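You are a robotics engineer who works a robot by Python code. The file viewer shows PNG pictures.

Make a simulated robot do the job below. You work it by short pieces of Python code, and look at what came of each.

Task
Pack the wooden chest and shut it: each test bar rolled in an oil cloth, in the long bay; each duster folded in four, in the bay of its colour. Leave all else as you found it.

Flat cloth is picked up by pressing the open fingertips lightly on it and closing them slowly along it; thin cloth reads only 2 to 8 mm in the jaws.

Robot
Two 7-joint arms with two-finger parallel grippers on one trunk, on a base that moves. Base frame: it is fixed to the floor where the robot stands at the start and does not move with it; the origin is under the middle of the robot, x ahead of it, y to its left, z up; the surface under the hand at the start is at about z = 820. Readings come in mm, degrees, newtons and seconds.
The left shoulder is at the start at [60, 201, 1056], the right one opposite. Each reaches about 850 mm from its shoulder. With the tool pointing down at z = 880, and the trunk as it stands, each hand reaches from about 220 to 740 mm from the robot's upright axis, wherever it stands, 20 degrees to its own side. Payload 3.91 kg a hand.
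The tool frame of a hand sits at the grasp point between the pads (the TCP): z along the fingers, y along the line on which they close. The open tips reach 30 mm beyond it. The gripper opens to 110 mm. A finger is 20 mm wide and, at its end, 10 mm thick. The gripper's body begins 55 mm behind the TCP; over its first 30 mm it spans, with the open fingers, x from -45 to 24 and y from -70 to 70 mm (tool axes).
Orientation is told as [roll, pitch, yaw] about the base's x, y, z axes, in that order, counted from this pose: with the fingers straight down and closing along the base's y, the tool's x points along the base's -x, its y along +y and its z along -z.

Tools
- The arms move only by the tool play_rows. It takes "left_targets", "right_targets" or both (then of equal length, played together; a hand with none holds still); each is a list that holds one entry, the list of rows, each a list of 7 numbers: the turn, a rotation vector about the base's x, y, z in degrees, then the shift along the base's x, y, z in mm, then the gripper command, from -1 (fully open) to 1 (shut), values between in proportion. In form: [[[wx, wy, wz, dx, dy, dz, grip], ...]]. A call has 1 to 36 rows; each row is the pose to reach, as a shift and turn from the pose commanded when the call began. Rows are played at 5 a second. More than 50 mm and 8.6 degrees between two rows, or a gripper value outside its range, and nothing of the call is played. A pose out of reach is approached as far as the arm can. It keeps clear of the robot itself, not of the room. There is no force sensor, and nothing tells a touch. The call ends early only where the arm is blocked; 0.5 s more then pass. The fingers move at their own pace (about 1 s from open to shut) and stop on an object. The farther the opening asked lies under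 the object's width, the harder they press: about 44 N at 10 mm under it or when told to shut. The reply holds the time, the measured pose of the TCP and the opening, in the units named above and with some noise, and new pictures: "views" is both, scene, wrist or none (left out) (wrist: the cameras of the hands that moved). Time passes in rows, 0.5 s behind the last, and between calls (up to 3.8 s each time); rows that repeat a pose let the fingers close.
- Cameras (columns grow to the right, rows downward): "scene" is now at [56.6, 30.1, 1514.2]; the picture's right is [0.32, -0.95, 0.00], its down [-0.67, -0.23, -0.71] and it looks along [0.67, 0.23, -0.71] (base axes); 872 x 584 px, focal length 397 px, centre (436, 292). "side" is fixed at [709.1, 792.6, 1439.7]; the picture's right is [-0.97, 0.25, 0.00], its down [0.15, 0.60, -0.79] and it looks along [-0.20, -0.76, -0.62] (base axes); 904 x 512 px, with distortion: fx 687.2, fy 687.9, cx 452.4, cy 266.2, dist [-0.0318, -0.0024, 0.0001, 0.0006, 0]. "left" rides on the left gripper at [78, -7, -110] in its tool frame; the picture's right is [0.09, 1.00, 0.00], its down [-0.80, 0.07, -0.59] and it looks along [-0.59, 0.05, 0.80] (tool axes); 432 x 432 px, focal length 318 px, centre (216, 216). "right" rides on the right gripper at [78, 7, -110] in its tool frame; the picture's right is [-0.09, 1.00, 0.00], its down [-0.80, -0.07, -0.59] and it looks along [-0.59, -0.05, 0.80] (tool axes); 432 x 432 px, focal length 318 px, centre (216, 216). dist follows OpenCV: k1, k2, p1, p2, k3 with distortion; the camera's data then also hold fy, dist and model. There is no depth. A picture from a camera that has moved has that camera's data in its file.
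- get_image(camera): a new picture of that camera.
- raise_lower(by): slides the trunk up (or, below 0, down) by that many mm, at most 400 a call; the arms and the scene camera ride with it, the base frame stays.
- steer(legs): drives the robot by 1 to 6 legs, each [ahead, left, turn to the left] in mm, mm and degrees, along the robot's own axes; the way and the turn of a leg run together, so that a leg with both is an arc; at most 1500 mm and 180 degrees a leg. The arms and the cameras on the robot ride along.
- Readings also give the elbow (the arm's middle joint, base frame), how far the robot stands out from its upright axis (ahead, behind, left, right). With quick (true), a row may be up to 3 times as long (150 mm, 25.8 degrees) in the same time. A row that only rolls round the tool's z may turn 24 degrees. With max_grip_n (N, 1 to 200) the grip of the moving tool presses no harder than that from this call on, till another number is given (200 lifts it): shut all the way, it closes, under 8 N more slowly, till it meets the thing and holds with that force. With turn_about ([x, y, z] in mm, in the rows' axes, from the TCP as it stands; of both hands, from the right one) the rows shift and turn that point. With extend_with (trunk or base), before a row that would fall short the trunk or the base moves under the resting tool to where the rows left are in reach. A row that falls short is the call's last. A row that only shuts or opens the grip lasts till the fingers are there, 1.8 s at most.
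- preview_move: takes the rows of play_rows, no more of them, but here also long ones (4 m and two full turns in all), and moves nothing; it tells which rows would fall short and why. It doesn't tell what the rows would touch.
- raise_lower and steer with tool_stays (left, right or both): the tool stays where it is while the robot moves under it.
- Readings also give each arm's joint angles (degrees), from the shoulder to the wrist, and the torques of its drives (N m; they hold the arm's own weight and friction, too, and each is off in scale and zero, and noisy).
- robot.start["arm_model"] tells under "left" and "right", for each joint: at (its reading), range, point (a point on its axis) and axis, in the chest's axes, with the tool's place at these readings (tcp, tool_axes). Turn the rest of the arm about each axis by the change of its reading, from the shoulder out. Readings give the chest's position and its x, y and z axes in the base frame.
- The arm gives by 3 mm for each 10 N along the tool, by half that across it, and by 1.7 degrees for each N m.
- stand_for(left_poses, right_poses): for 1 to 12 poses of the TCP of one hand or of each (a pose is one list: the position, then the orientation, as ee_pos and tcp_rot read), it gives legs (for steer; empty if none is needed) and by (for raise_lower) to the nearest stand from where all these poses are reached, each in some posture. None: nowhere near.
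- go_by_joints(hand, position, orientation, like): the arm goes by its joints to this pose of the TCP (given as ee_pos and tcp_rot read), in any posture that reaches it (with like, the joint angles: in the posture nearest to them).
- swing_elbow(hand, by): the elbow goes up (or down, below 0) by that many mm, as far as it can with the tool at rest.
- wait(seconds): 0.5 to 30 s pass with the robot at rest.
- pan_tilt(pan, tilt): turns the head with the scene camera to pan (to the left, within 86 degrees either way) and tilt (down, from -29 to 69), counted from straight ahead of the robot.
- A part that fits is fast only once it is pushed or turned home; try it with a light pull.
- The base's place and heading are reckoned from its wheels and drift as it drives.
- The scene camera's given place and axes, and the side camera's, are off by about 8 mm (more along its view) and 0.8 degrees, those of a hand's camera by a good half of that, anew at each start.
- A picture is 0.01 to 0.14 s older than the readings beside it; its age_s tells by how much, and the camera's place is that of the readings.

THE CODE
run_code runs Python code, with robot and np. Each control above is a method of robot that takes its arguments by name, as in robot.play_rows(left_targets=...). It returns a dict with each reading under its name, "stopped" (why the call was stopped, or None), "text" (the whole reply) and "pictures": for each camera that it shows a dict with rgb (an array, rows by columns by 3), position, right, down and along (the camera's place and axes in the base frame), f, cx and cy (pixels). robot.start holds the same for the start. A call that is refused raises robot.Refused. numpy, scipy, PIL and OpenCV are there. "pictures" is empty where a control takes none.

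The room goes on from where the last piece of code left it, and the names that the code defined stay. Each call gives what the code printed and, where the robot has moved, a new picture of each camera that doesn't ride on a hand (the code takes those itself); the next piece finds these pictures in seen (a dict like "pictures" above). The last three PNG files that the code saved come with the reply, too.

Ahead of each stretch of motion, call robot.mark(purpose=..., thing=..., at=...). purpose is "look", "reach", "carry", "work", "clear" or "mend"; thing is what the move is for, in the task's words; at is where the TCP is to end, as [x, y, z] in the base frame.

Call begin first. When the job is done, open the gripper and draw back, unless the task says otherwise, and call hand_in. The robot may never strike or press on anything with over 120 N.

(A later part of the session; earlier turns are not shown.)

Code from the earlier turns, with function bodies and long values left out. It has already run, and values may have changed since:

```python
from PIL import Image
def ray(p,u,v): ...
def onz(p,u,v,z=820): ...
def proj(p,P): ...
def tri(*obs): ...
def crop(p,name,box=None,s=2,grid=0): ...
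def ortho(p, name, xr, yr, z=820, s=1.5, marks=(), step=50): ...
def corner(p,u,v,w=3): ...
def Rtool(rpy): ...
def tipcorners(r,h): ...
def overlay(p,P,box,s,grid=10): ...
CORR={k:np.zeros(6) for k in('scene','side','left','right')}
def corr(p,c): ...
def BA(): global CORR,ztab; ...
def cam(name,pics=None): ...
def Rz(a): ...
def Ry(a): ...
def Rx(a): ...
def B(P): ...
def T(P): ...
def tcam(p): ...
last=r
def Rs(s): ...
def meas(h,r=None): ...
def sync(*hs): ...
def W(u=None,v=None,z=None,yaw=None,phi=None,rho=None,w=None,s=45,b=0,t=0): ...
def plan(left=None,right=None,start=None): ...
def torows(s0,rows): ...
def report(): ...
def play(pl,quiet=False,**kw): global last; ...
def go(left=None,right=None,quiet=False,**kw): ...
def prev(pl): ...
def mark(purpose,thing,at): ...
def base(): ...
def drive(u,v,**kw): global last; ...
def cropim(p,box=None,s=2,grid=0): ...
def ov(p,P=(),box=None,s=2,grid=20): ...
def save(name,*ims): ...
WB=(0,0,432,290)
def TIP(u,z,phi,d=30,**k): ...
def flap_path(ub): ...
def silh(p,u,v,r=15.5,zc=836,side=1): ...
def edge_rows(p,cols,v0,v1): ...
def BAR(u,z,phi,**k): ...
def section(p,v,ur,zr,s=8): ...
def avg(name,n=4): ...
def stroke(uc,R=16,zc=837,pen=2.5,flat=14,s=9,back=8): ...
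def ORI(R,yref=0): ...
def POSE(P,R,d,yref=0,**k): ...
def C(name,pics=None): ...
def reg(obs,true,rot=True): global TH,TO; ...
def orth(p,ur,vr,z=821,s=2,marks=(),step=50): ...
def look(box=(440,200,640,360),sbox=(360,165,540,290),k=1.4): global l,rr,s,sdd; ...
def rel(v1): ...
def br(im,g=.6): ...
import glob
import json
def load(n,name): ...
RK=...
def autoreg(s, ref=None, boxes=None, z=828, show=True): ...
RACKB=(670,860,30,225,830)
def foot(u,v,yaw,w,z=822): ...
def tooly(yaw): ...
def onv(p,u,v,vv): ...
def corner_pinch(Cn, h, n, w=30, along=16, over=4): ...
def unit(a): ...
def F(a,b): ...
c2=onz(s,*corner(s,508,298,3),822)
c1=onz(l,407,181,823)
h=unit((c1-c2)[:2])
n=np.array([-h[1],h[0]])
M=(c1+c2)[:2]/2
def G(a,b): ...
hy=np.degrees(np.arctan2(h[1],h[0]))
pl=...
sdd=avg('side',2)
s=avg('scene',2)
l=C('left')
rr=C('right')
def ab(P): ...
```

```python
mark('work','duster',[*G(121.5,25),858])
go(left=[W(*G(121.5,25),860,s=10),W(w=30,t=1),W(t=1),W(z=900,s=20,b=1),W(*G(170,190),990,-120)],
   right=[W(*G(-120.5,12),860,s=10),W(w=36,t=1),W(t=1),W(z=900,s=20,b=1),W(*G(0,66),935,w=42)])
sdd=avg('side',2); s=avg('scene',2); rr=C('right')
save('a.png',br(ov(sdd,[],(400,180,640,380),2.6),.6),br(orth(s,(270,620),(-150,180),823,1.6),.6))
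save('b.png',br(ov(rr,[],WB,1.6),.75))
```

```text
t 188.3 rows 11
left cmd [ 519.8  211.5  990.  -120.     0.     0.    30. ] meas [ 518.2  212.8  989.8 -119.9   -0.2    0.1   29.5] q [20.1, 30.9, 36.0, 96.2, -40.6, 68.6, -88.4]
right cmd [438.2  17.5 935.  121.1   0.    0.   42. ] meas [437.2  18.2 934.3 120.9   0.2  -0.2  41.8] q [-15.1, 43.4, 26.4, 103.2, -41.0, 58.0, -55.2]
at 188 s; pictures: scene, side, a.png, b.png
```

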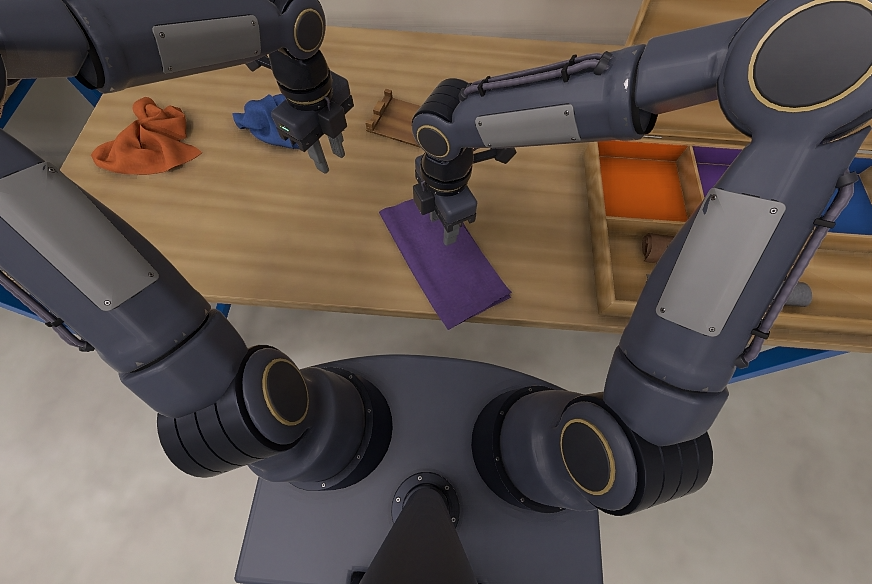

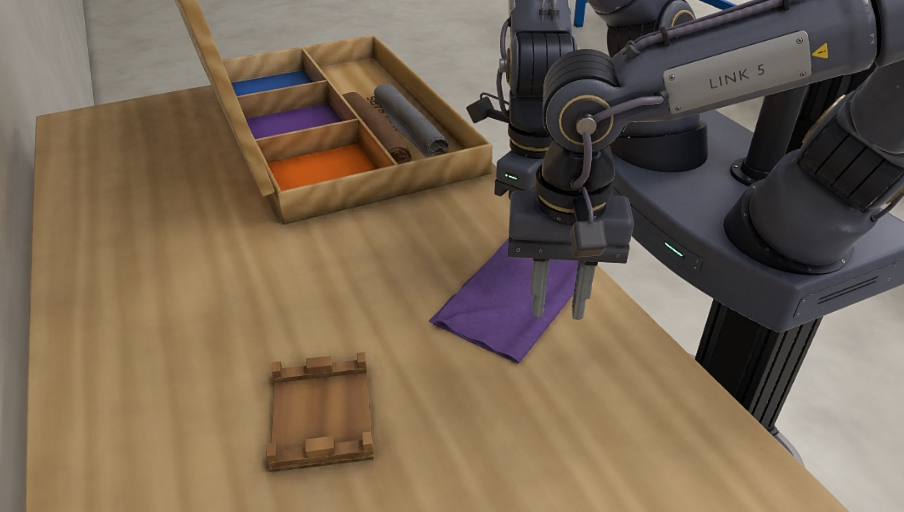

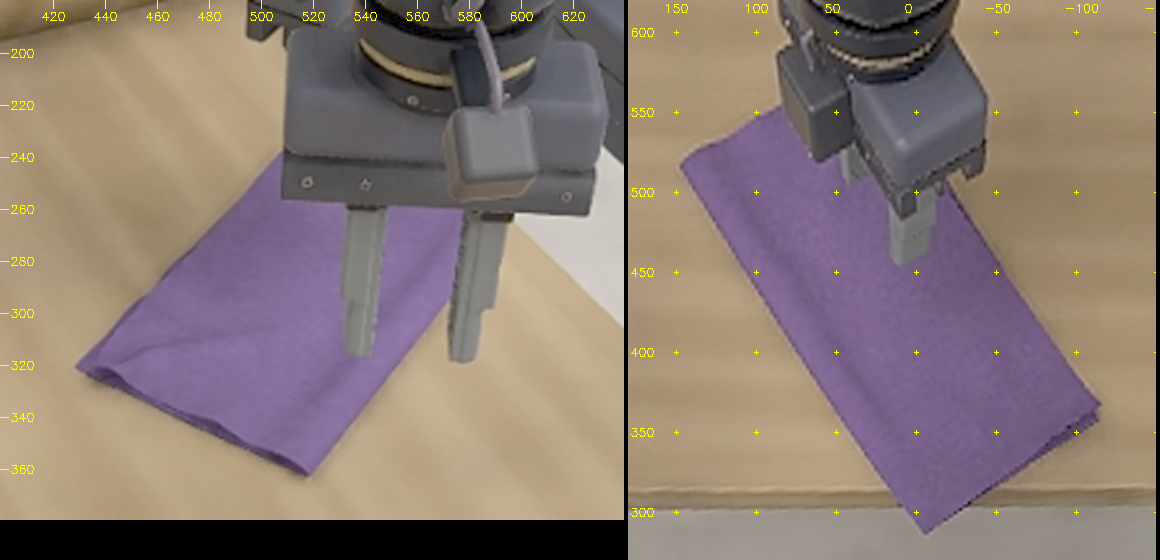

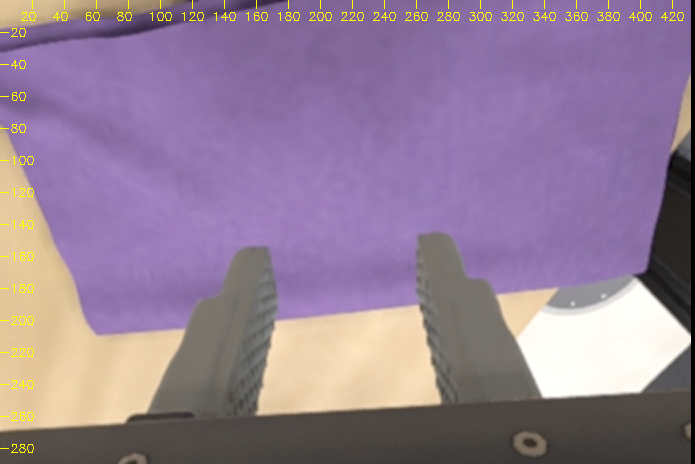

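```python
print(ab(onz(rr,60,209,824)),ab(onz(rr,405,170,824)))
cq=np.array([436.5,16.5])
mark('reach','duster',[*cq,849])
go(right=[W(*cq,870,122.6,w=42,s=25,b=.8),W(z=855,s=12),W(z=849.5,t=2)],quiet=True); print(meas('right'))
mark('work','duster',[*cq,849])
go(right=[W(w=0,t=9),W(t=2)])
sdd=avg('side',2); s=avg('scene',2); rr=C('right')
save('a.png',br(ov(sdd,[],(400,180,640,380),2.6),.6),br(orth(s,(270,620),(-150,180),823,1.6),.6))
save('b.png',br(ov(rr,[],WB,1.6),.75))
```

```text
[133.1 132.4] [-141.1  121.4]
[436.4  16.9 851.6 122.4  -0.2   0.1  41.9]
t 193.7 rows 11
left cmd [ 519.8  211.5  990.  -120.     0.     0.    30. ] meas [ 518.2  212.9  989.8 -119.9   -0.2    0.1   29.5] q [20.1, 30.9, 36.0, 96.2, -40.6, 68.6, -88.4]
right cmd [436.5  16.5 849.5 122.6   0.    0.    0. ] meas [439.   17.4 852.4 122.4  -0.1  -0.    2.7] q [-15.5, 52.7, 20.1, 105.5, -49.3, 46.3, -51.2]
at 194 s; pictures: scene, side, a.png, b.png
```

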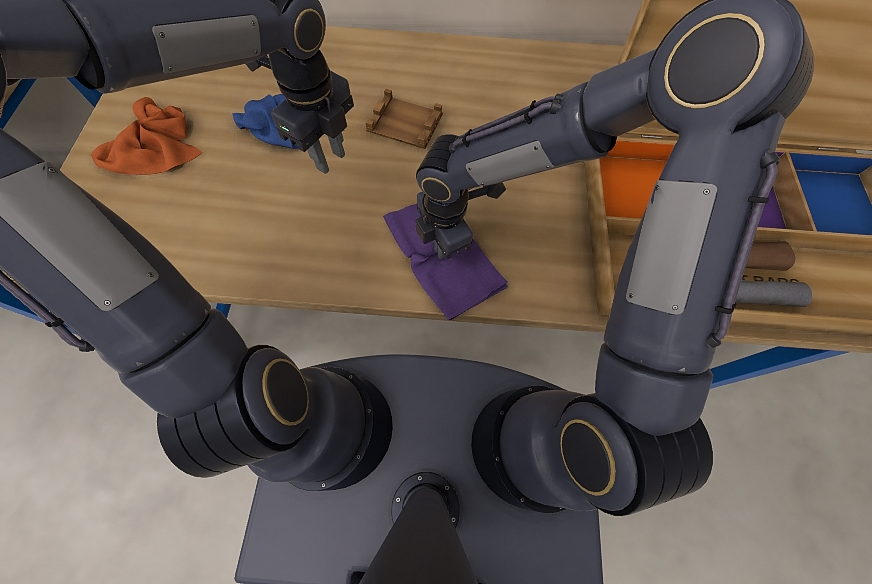

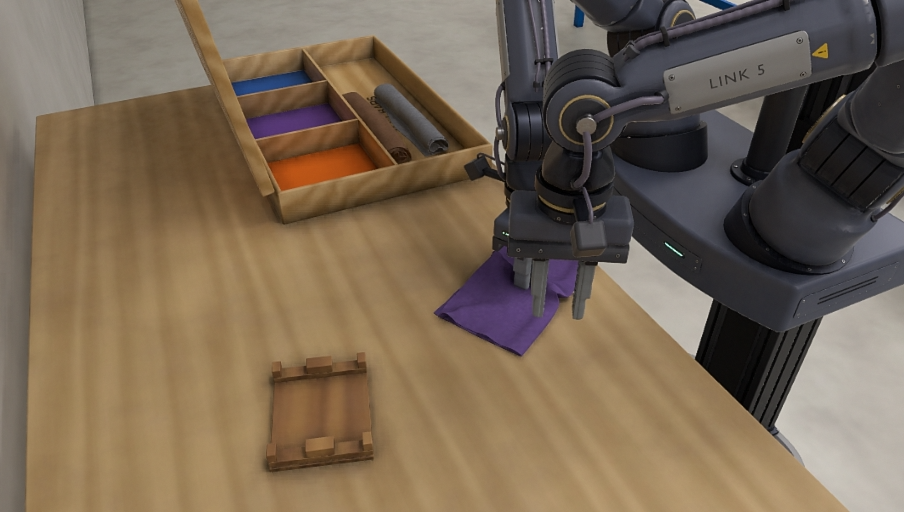

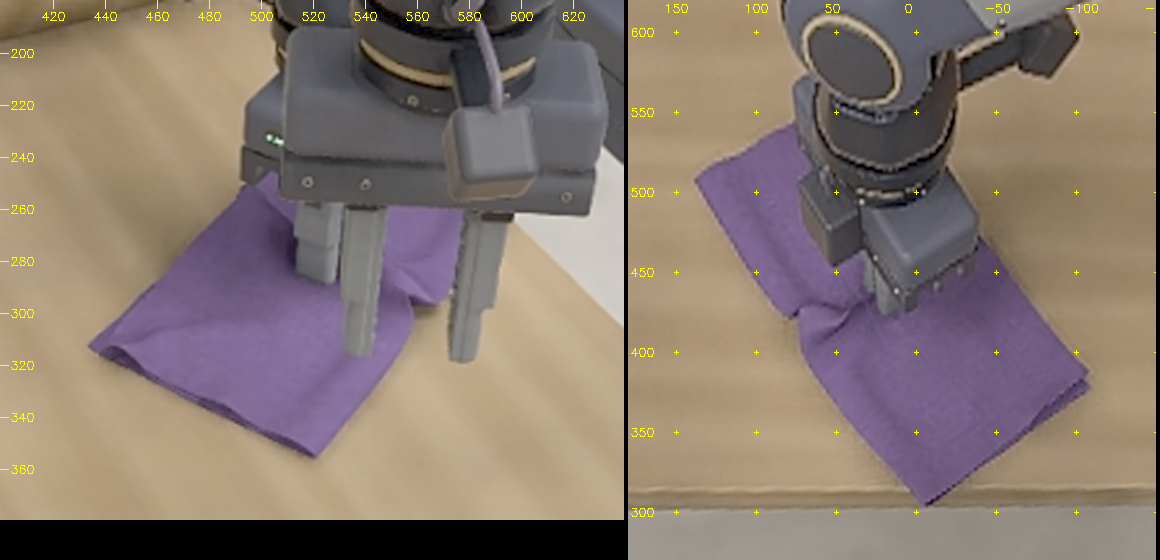

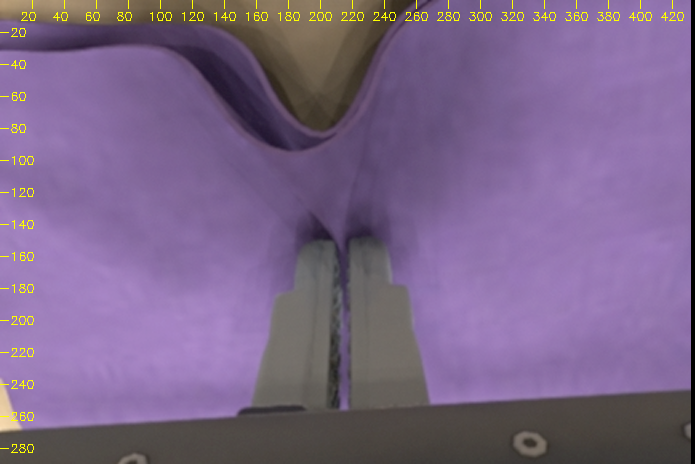

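```python
mark('work','duster',[*cq,1000])
go(right=[W(z=900,s=15,b=1),W(z=1000,s=25)],left=[W(),W(470,330,1010,-100)])
sdd=C('side'); s=C('scene'); rr=C('right')
save('a.png',br(ov(sdd,[],(460,130,660,330),3),.6),br(ov(s,[],(370,160,530,300),4),.6))
save('b.png',br(ov(rr,[],WB,1.6),.75))
```

```text
t 196.5 rows 8
left cmd [ 470.  330. 1010. -100.    0.    0.   30.] meas [ 468.6  331.2 1009.6  -99.8   -0.2   -0.2   29.5] q [35.4, 17.0, 31.6, 100.7, -31.5, 66.2, -91.6]
right cmd [ 436.5   16.5 1000.   122.6    0.     0.     0. ] meas [ 434.6   17.  1000.2  122.4    0.1    0.     2.7] q [-15.5, 37.0, 29.7, 99.5, -35.3, 66.9, -60.6]
at 197 s; pictures: scene, side, a.png, b.png
```

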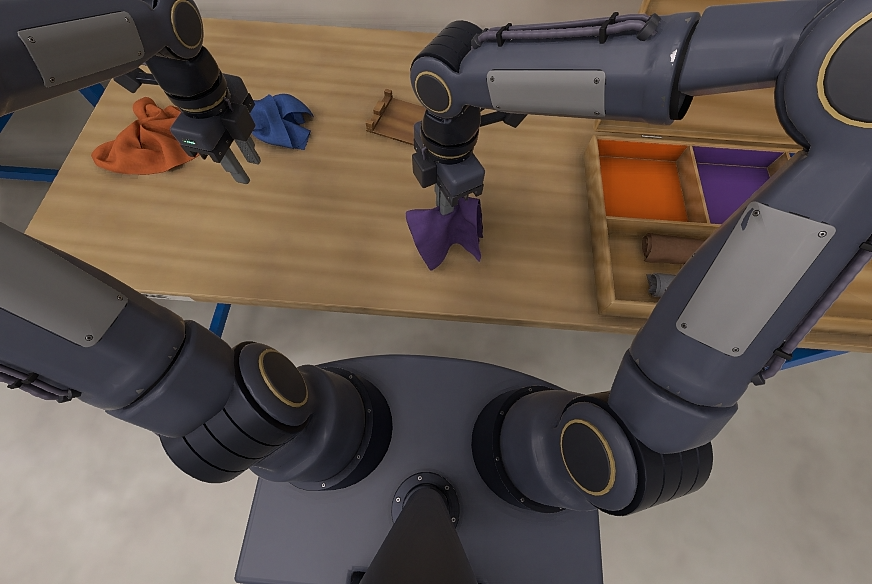

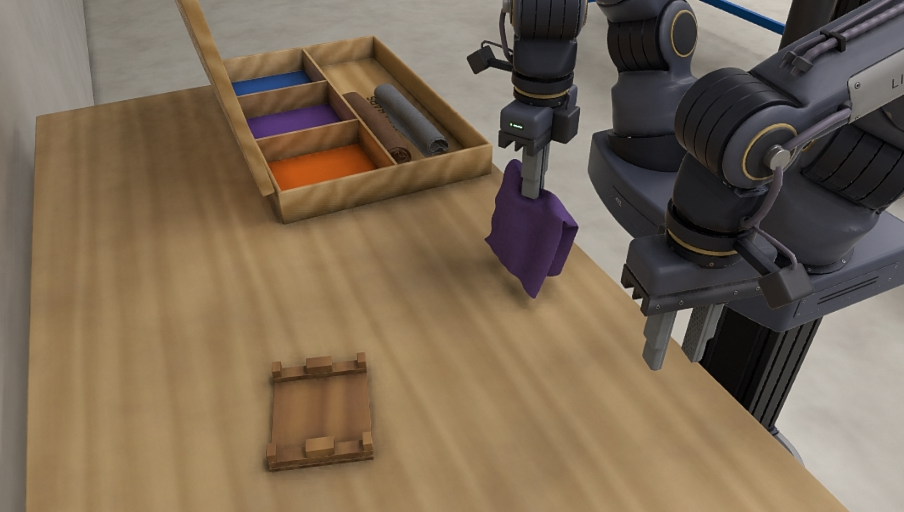

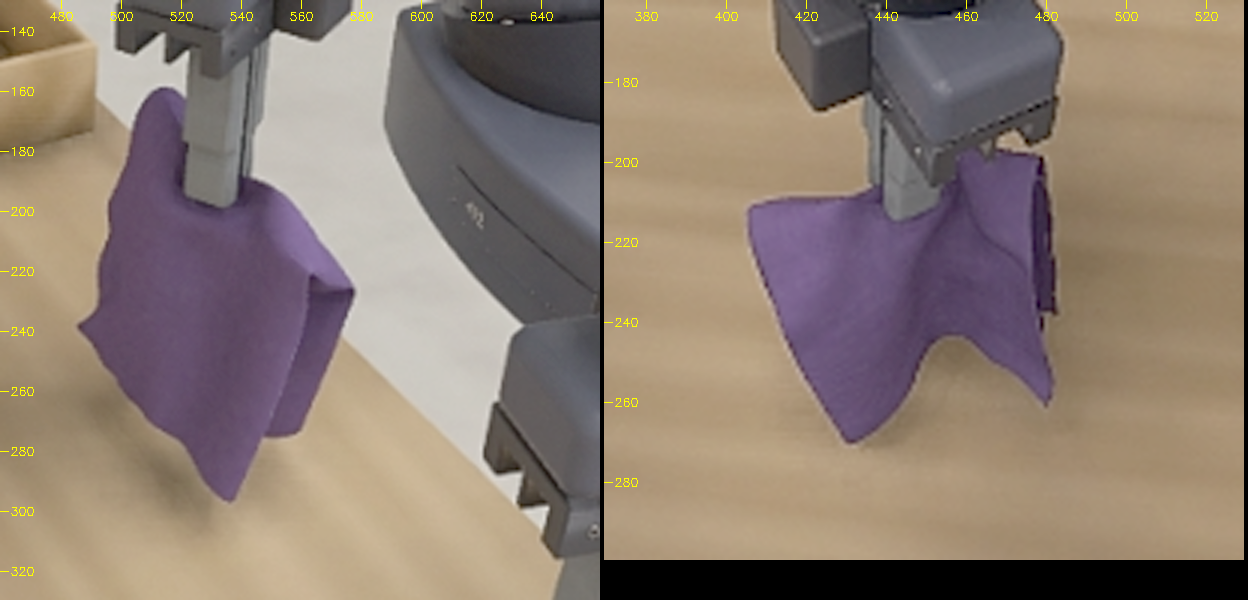

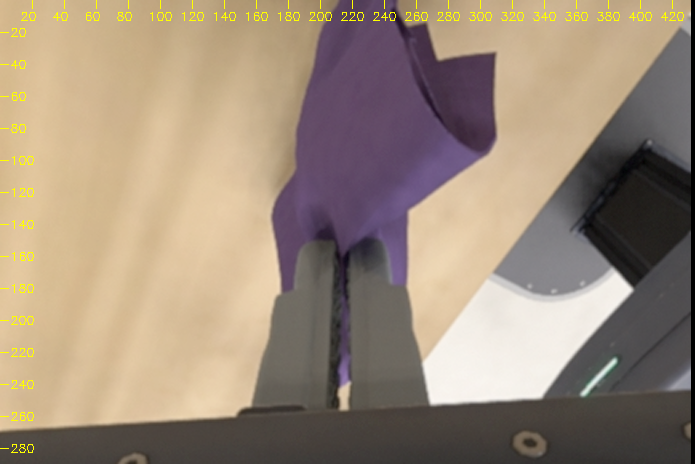

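```python
mark('carry','duster',[610,-615,870])
pl=plan(right=[W(460,-60,1055,85,s=40,b=1),W(590,-300,1055,0)])
prev(pl); play(pl)
s0=C('scene')
drive(42,-190)
s=C('scene',last['pictures']); rr=C('right'); sdd=C('side')
CH=[[341,-274,875.4],[705.5,-275,875.4],[517,-279,875.4],[519.3,-462,875.4],[520.5,-656,875.4],[520.1,-848.9,875.4],[341.6,-273.4,821]]
ob,tr=autoreg(s,boxes=[RACKB,(640,830,310,520,835)])
save('a.png',ov(s,CH,(440,40,872,340),2),ov(rr,CH,WB,1.4))
```

```text
every row is in reach
t 200.9 rows 15
left cmd [ 470.  330. 1010. -100.    0.    0.   30.] meas [ 468.7  329.9 1009.9  -99.9   -0.2   -0.2   29.5] q [35.4, 16.9, 31.6, 100.6, -31.4, 66.3, -91.6]
right cmd [ 590. -300. 1055.    0.    0.    0.    0.] meas [ 590.3 -298.6 1053.8   -0.1    0.    -0.2    2.8] q [4.2, 31.9, 2.0, 69.0, -21.6, 78.9, 1.6]
stopped None base [  40.9 -191.5    0.2]
patch [765.  127.5] [1 0] 0.84
patch [735. 415.] [5 1] 0.29
at 203 s; pictures: scene, side, a.png
```

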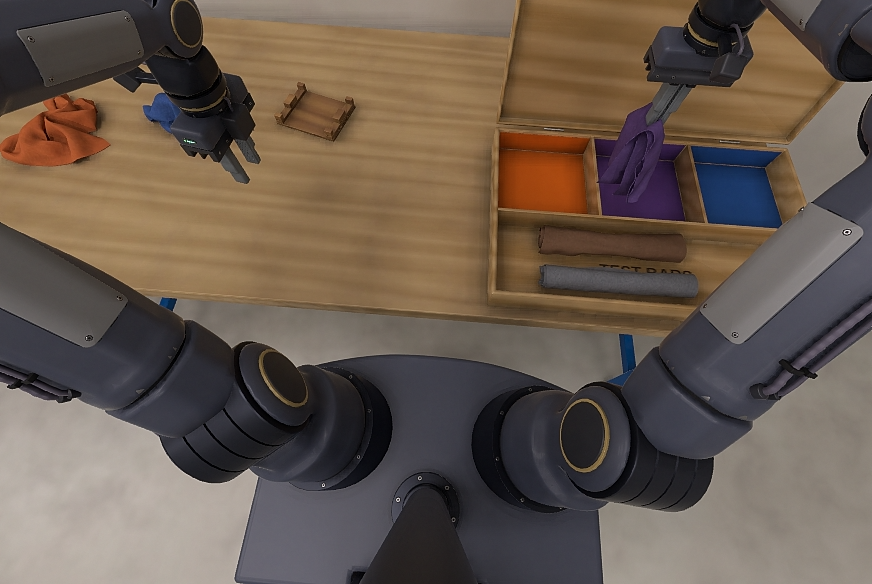

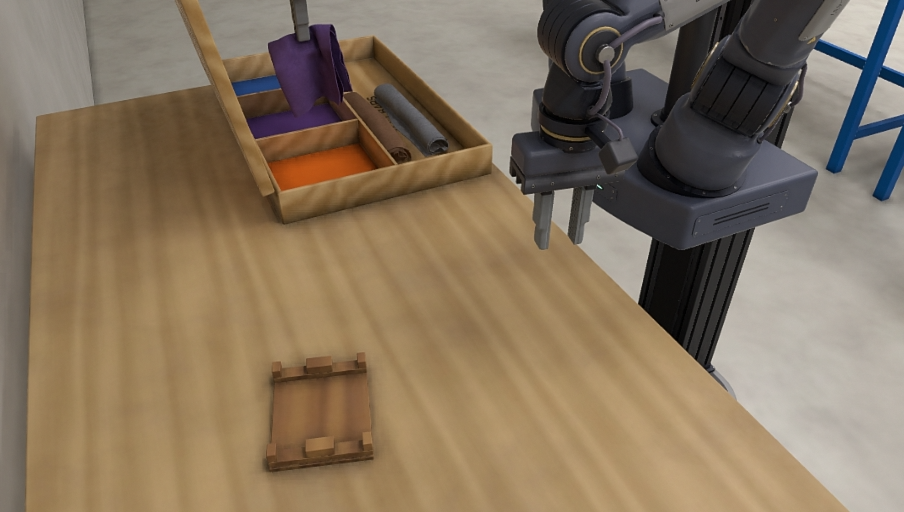

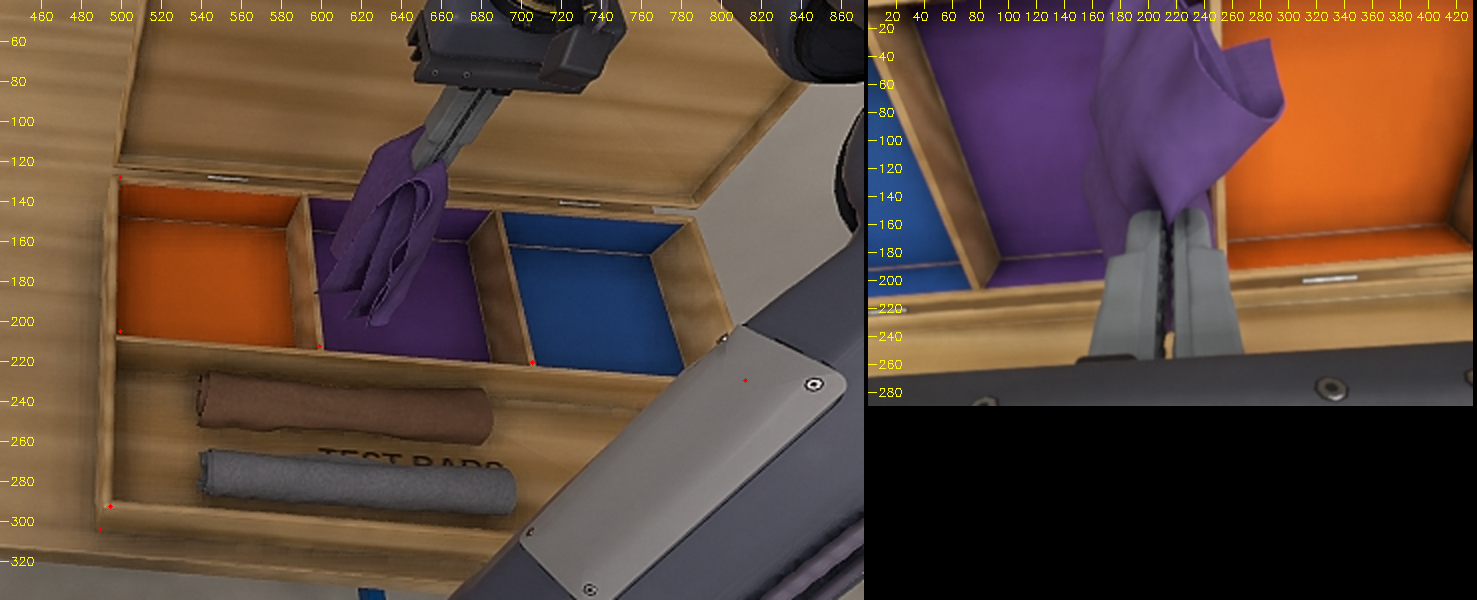

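```python
BAY={}
for k,c in dict(orange=[(499,130.5),(589.5,136.5),(597.5,213.5),(497.5,207)],purple=[(594.5,138),(687,144.5),(704,221),(601.5,214)],blue=[(690,145),(783,151),(709,221.5)]).items():
    BAY[k]=np.array([onz(s,*a,875.4) for a in c]); print(k,BAY[k][:,:2].tolist() and BAY[k][:,:2].round())
print('wrist: back wall',onz(rr,150,201,875.4),'floor/back',onz(rr,130,183,827),'divider',onz(rr,60,150,875.4),onz(rr,250,150,875.4))
sBAY=s; report()
```

```text
orange [[ 699. -273.]
 [ 702. -456.]
 [ 517. -458.]
 [ 513. -274.]]
purple [[ 700. -466.]
 [ 702. -652.]
 [ 520. -653.]
 [ 517. -465.]]
blue [[ 701. -658.]
 [ 705. -844.]
 [ 519. -662.]]
wrist: back wall [ 702.4 -575.1  875.4] floor/back [ 705.6 -608.8  827. ] divider [ 636.8 -649.6  875.4] [ 652.2 -466.6  875.4]
left cmd [ 470.6  134.9 1010.   -99.6   -0.1   -0.2   30. ] meas [ 470.6  134.9 1010.   -99.6   -0.1   -0.2   29.5] q [35.4, 16.9, 31.6, 100.6, -31.4, 66.3, -91.6]
right cmd [ 591.2 -494.  1055.3   -0.     0.    -0.1    0. ] meas [ 591.2 -494.  1055.3   -0.     0.    -0.1    2.8] q [4.2, 31.9, 2.0, 68.9, -21.6, 78.9, 1.6]
at 203 s; pictures: none, as the robot has not moved
```

```python
def TV(u,v,z,rho,**k):
    a=np.radians(rho); return W(u,v-30*np.sin(a),z+30*np.cos(a),rho=rho,phi=0,**k)
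def bay_path(uc,vc):
    return [TV(uc,vc+68,972,0,s=25,b=.8),TV(uc,vc+52,946,3,s=18,b=1),TV(uc,vc+12,911,10,s=20,b=1),TV(uc,vc-32,872,17,s=20,b=1),TV(uc,vc-57,843,20,s=14)]
pl=plan(right=bay_path(611,-558.5)); prev(pl)
play(pl)
s=avg('scene',2); rr=C('right'); sdd=C('side')
save('a.png',br(ov(s,[],(570,110,760,240),4),.7),br(ov(rr,[],WB,1.6),.7))
```

```text
every row is in reach
t 209.9 rows 13
left cmd [ 470.6  134.9 1010.   -99.6   -0.1   -0.2   30. ] meas [ 470.6  135.  1010.1  -99.6   -0.1   -0.2   29.5] q [35.4, 16.8, 31.6, 100.6, -31.4, 66.3, -91.6]
right cmd [ 611.  -625.8  871.2   -0.     0.    20.     0. ] meas [ 611.9 -625.4  871.9    0.2    0.2   19.9    2.8] q [32.4, 55.4, 7.9, 49.5, -6.9, 75.4, -26.2]
at 210 s; pictures: scene, side, a.png
```

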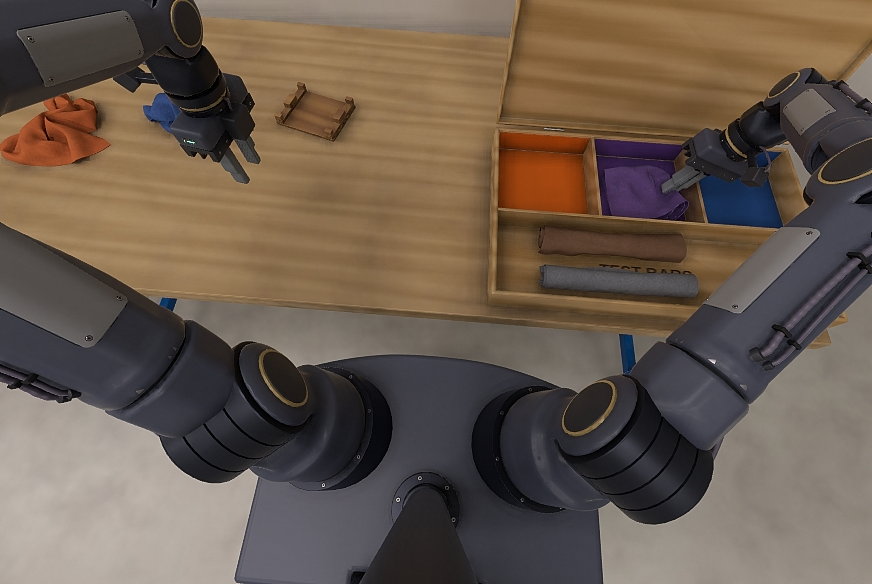

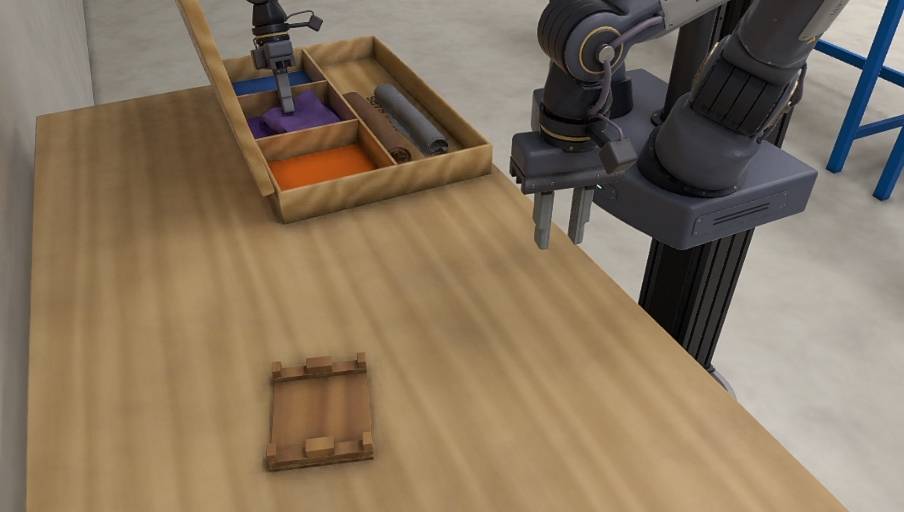

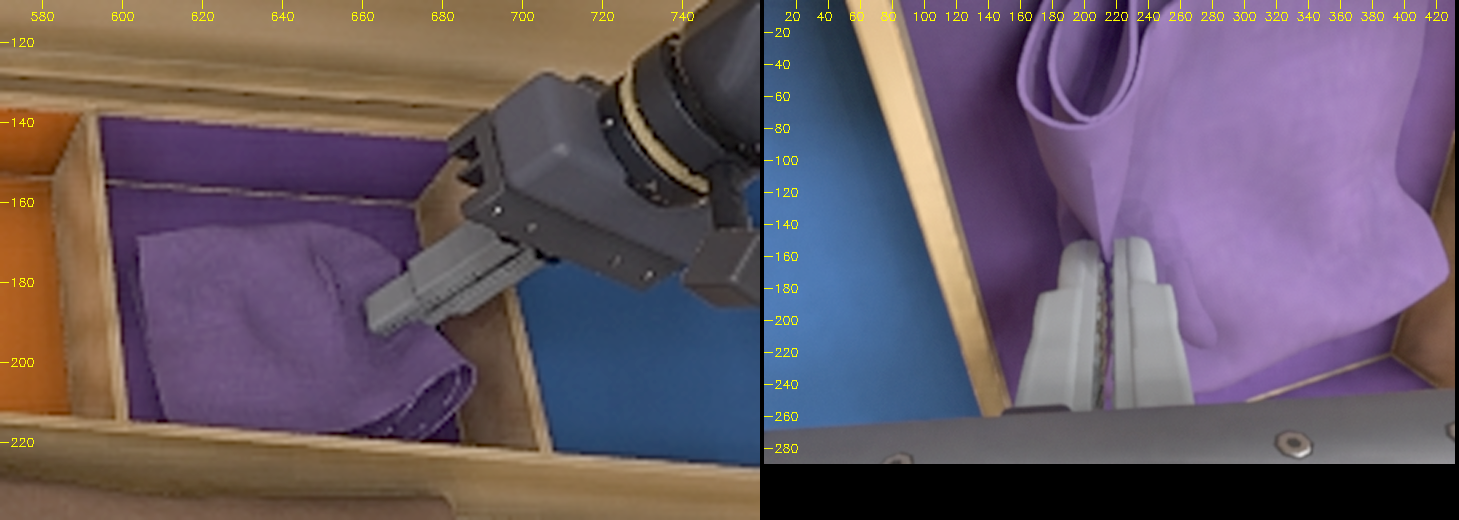

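```python
mark('clear','duster',[560,-560,990])
go(right=[TV(611,-613,843,17,w=18,t=2),W(t=1),TV(611,-620,885,10,s=16,b=1),TV(560,-570,965,0,w=34)])
s=avg('scene',3); rr=avg('right',2); sdd=avg('side',2)
save('a.png',br(ov(s,[],(570,110,760,240),4),.7),br(ov(rr,[],WB,1.8),.7))
save('b.png',br(ov(sdd,[],(235,70,375,160),6),.6))
```

```text
t 212.2 rows 9
left cmd [ 470.6  134.9 1010.   -99.6   -0.1   -0.2   30. ] meas [ 469.9  136.  1009.5  -99.6    0.    -0.2   29.5] q [35.3, 17.0, 31.6, 100.5, -31.5, 66.4, -91.6]
right cmd [ 560. -570.  995.   -0.    0.    0.   34.] meas [ 560.4 -567.9  993.9   -0.1   -0.1   -0.3   34.2] q [14.2, 30.3, -0.4, 77.3, -21.0, 68.2, -7.3]
at 212 s; pictures: scene, side, a.png, b.png
```

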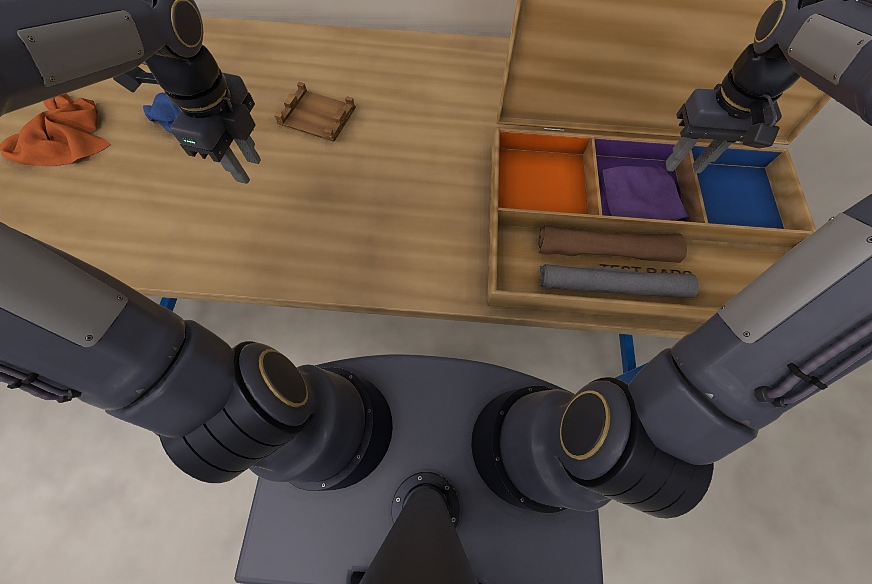

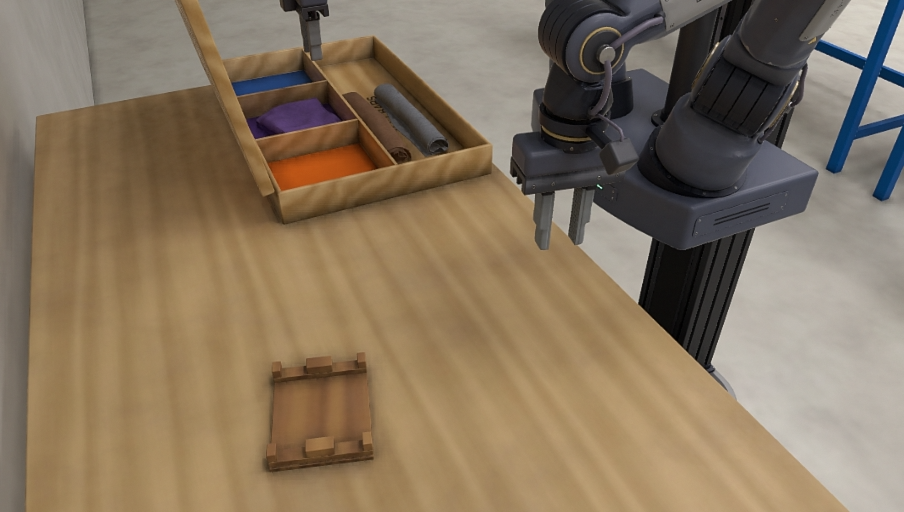

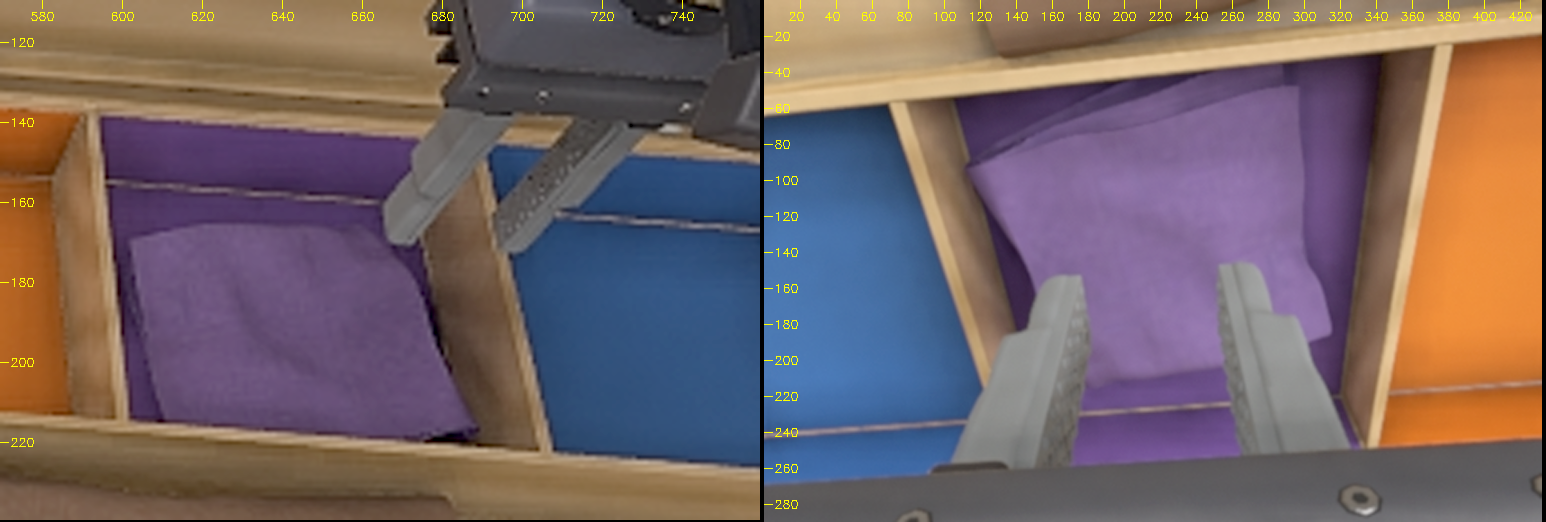

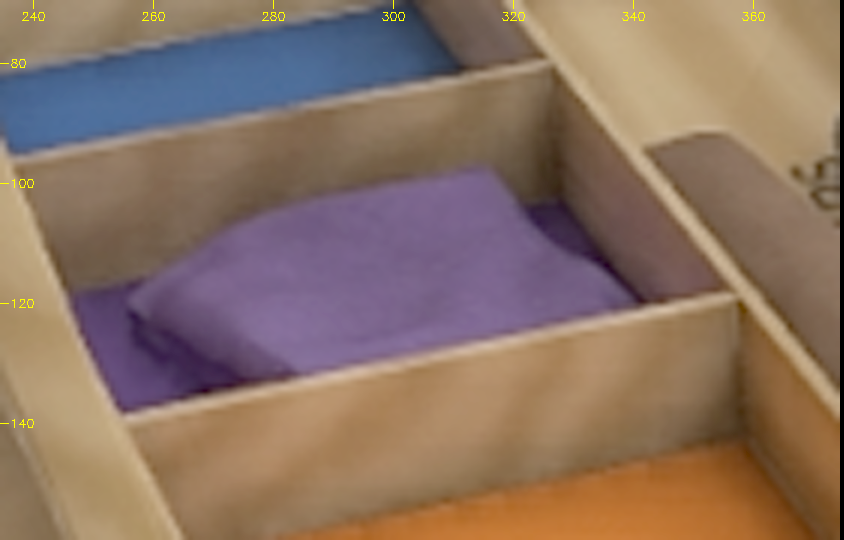

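```python
save('a.png',br(orth(rr,(490,720),(-680,-440),833,3,step=20),.7),br(ov(rr,[],(100,20,340,130),3.2),.6))
print('spine near',tri((rr,113,91),(sdd,316,97),(s,689,217)))
print('spine far',tri((rr,185,214),(sdd,256,120)))
print('far left',tri((rr,314,185),(s,602.5,169)))
print([onz(rr,*a,z) for a,z in(((296,47.5),835),((288,35),831))])
```

```text
spine near (array([ 548.8, -647.3,  846.8]), [0.9, 0.8, 1.3])
spine far (array([ 677.9, -611.1,  838.6]), [1.8, 1.8])
far left (array([ 644.1, -486.9,  851.1]), [0.2, 0.2])
[array([ 533.6, -506.6,  835. ]), array([ 525.4, -512.2,  831. ])]
at 212 s; pictures: a.png
```

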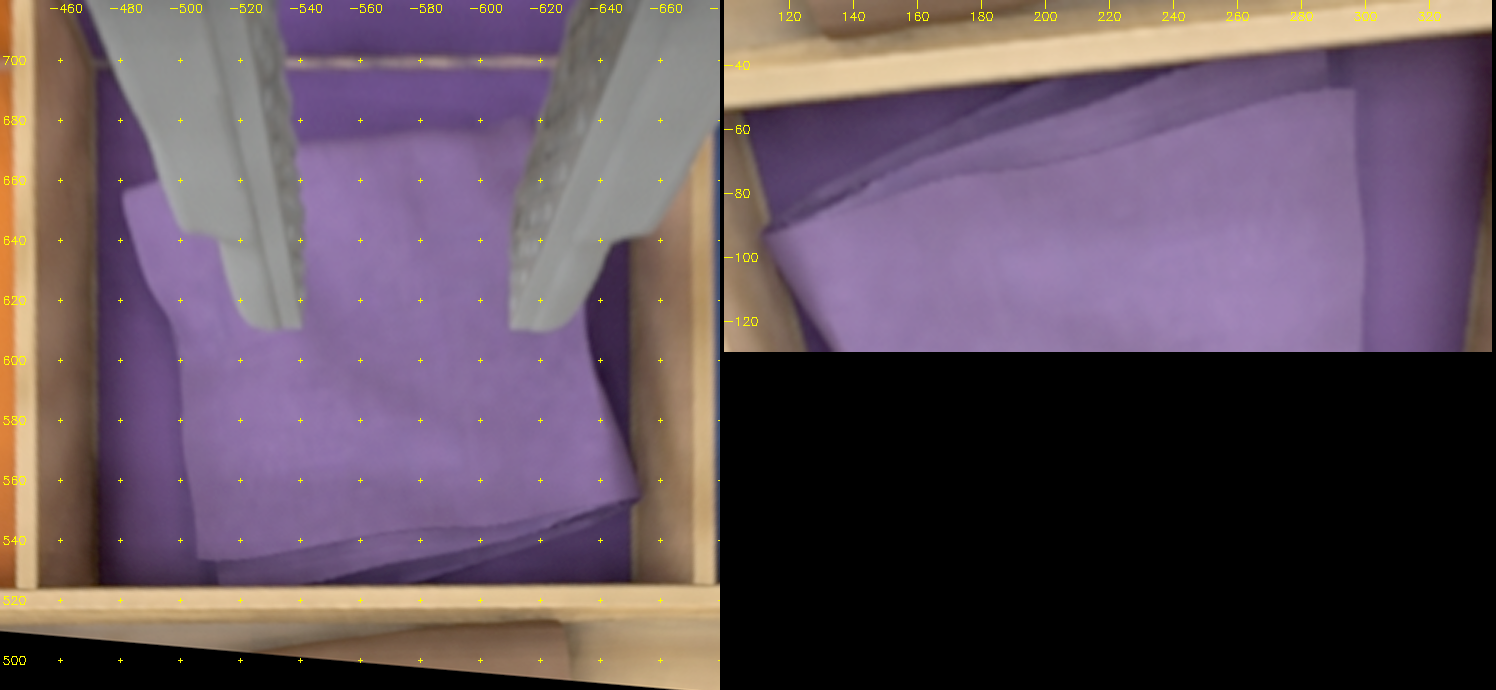

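```python
mark('look','duster',[560,-400,960])
go(right=[W(565,-400,955,-20,0,0)])
rr=avg('right',3); s=avg('scene',3)
save('a.png',br(ov(rr,[],(0,20,260,270),3.4),.6),br(ov(s,[],(585,150,700,230),5),.6))
```

```text
t 213.5 rows 4
left cmd [ 470.6  134.9 1010.   -99.6   -0.1   -0.2   30. ] meas [ 469.6  135.9 1009.6  -99.6   -0.1   -0.2   29.5] q [35.4, 16.9, 31.6, 100.6, -31.4, 66.3, -91.6]
right cmd [ 565. -400.  955.  -20.    0.    0.   34.] meas [ 566.2 -398.9  955.4  -20.1    0.2   -0.2   34.2] q [-4.7, 36.3, -1.9, 86.8, -22.0, 60.1, 34.9]
at 214 s; pictures: scene, side, a.png
```

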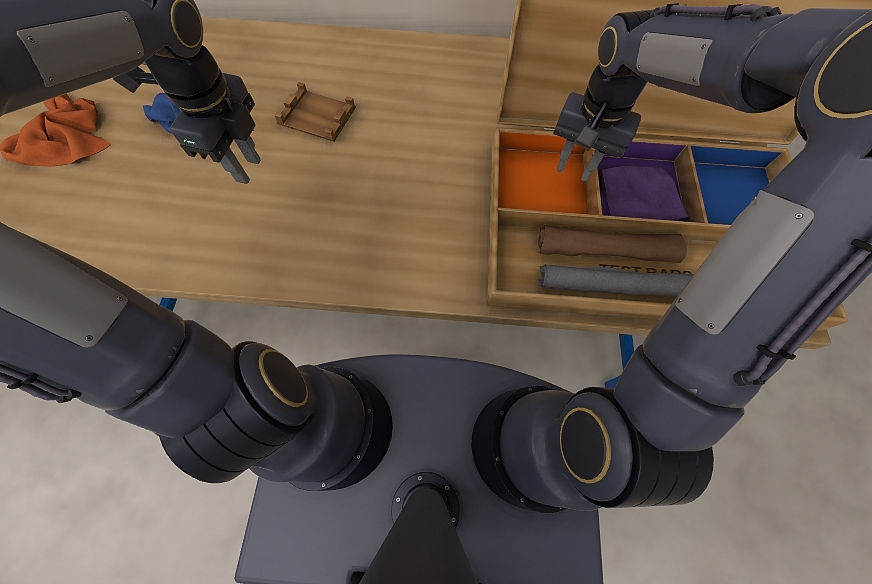

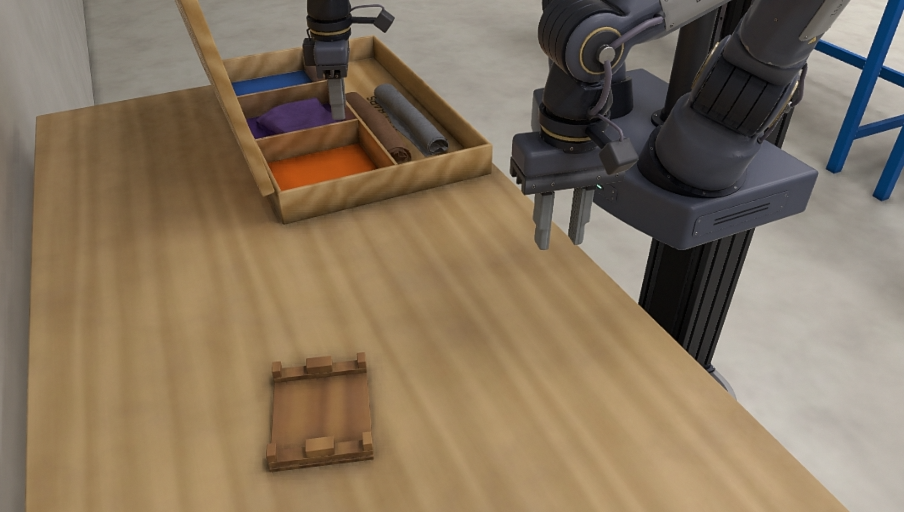

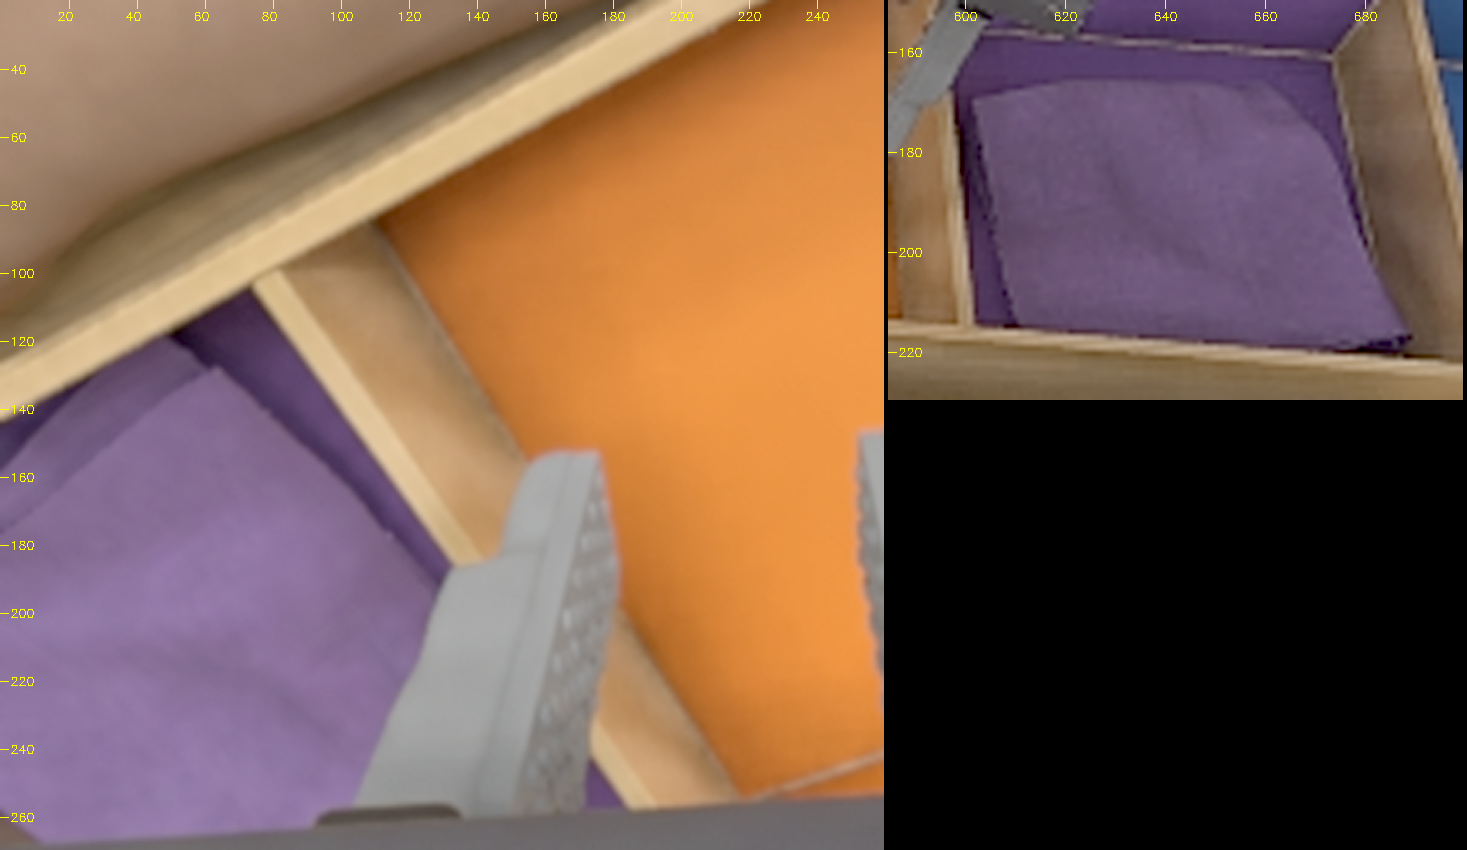

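```python
fs=sorted(glob.glob('pics/*_right.json'))[-7:]
def loadc(f,name):
    d=json.load(open(f)); p={k:(np.array(v) if isinstance(v,list) else v) for k,v in d.items()}
    p['rgb']=np.array(Image.open(f[:-5]+'.png').convert('RGB')); return tcam(corr(p,CORR[name]))
for f in fs: print(f,json.load(open(f))['position'])
r1=loadc(fs[-4],'right'); r0=loadc(fs[-6],'right')
print(tri((r1,296,47.5),(rr,63,128)))
print(tri((r1,288,35.5),(rr,50,119)))
print('floor',tri((r1,322,222),(s,596,155)))
save('a.png',br(ov(r0,[],(230,0,432,260),3),.6),br(ov(r1,[],(250,20,360,240),3.5),.6))
```

```text
pics/320_right.json [591.1, -394.7, 1164.6]
pics/327_right.json [641.7, -557.1, 976.4]
pics/334_right.json [574.2, -472.9, 1104.2]
pics/335_right.json [574.2, -472.9, 1104.2]
pics/340_right.json [553.2, -279.6, 1064.4]
pics/341_right.json [553.2, -279.6, 1064.4]
pics/342_right.json [553.2, -279.6, 1064.4]
(array([ 532.6, -506.6,  835. ]), [0.9, 0.9])
(array([ 524.2, -512.3,  832.2]), [1.4, 1.4])
floor (array([ 682.6, -476.5,  852.2]), [3.3, 3.3])
at 214 s; pictures: a.png
```

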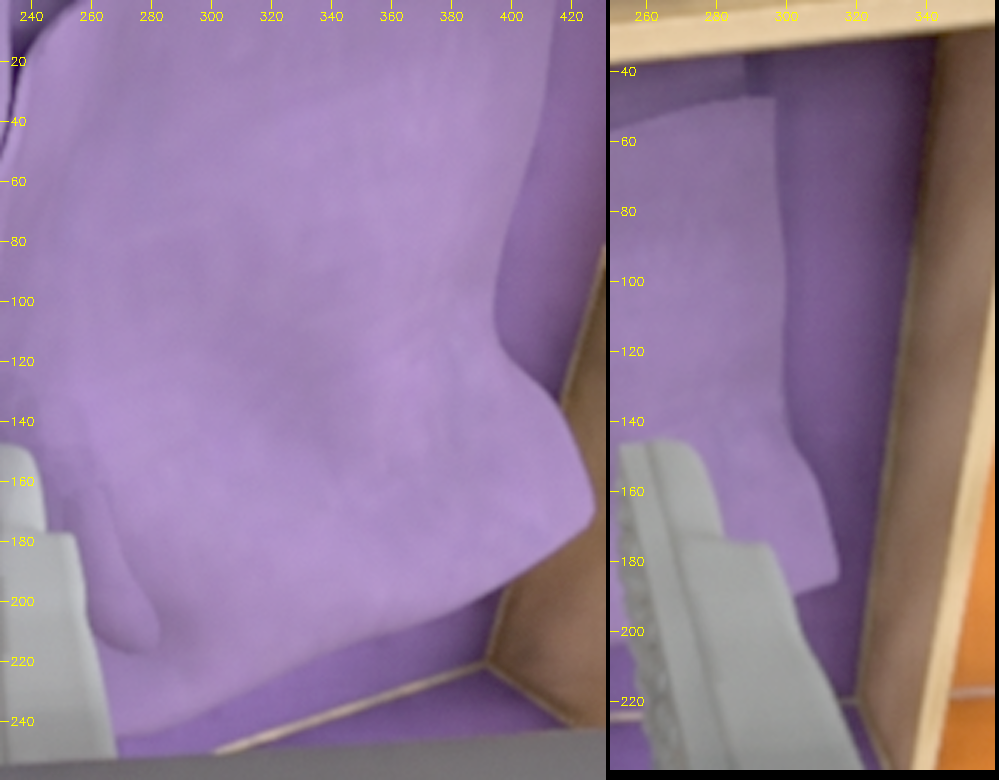

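```python
mark('reach','duster',[625,560,850])
drive(42,115)
s=C('scene',last['pictures'])
ob,tr=autoreg(s,boxes=[RACKB,(325,440,-330,-250,850),(690,790,-330,-240,875)])
print(ob,tr)
save('a.png',ov(s,CH+RK+[[633,541,821]],(100,0,872,340),1.8))
```

```text
stopped None base [ 44.9 108.3   0.3]
patch [765.  127.5] [ 1 -3] 0.94
patch [ 382.5 -290. ] [14  0] 0.52
patch [ 740. -285.] [  2 -28] 0.52
[array([766. , 124.5])] [array([765. , 127.5])]
at 216 s; pictures: scene, side, a.png
```

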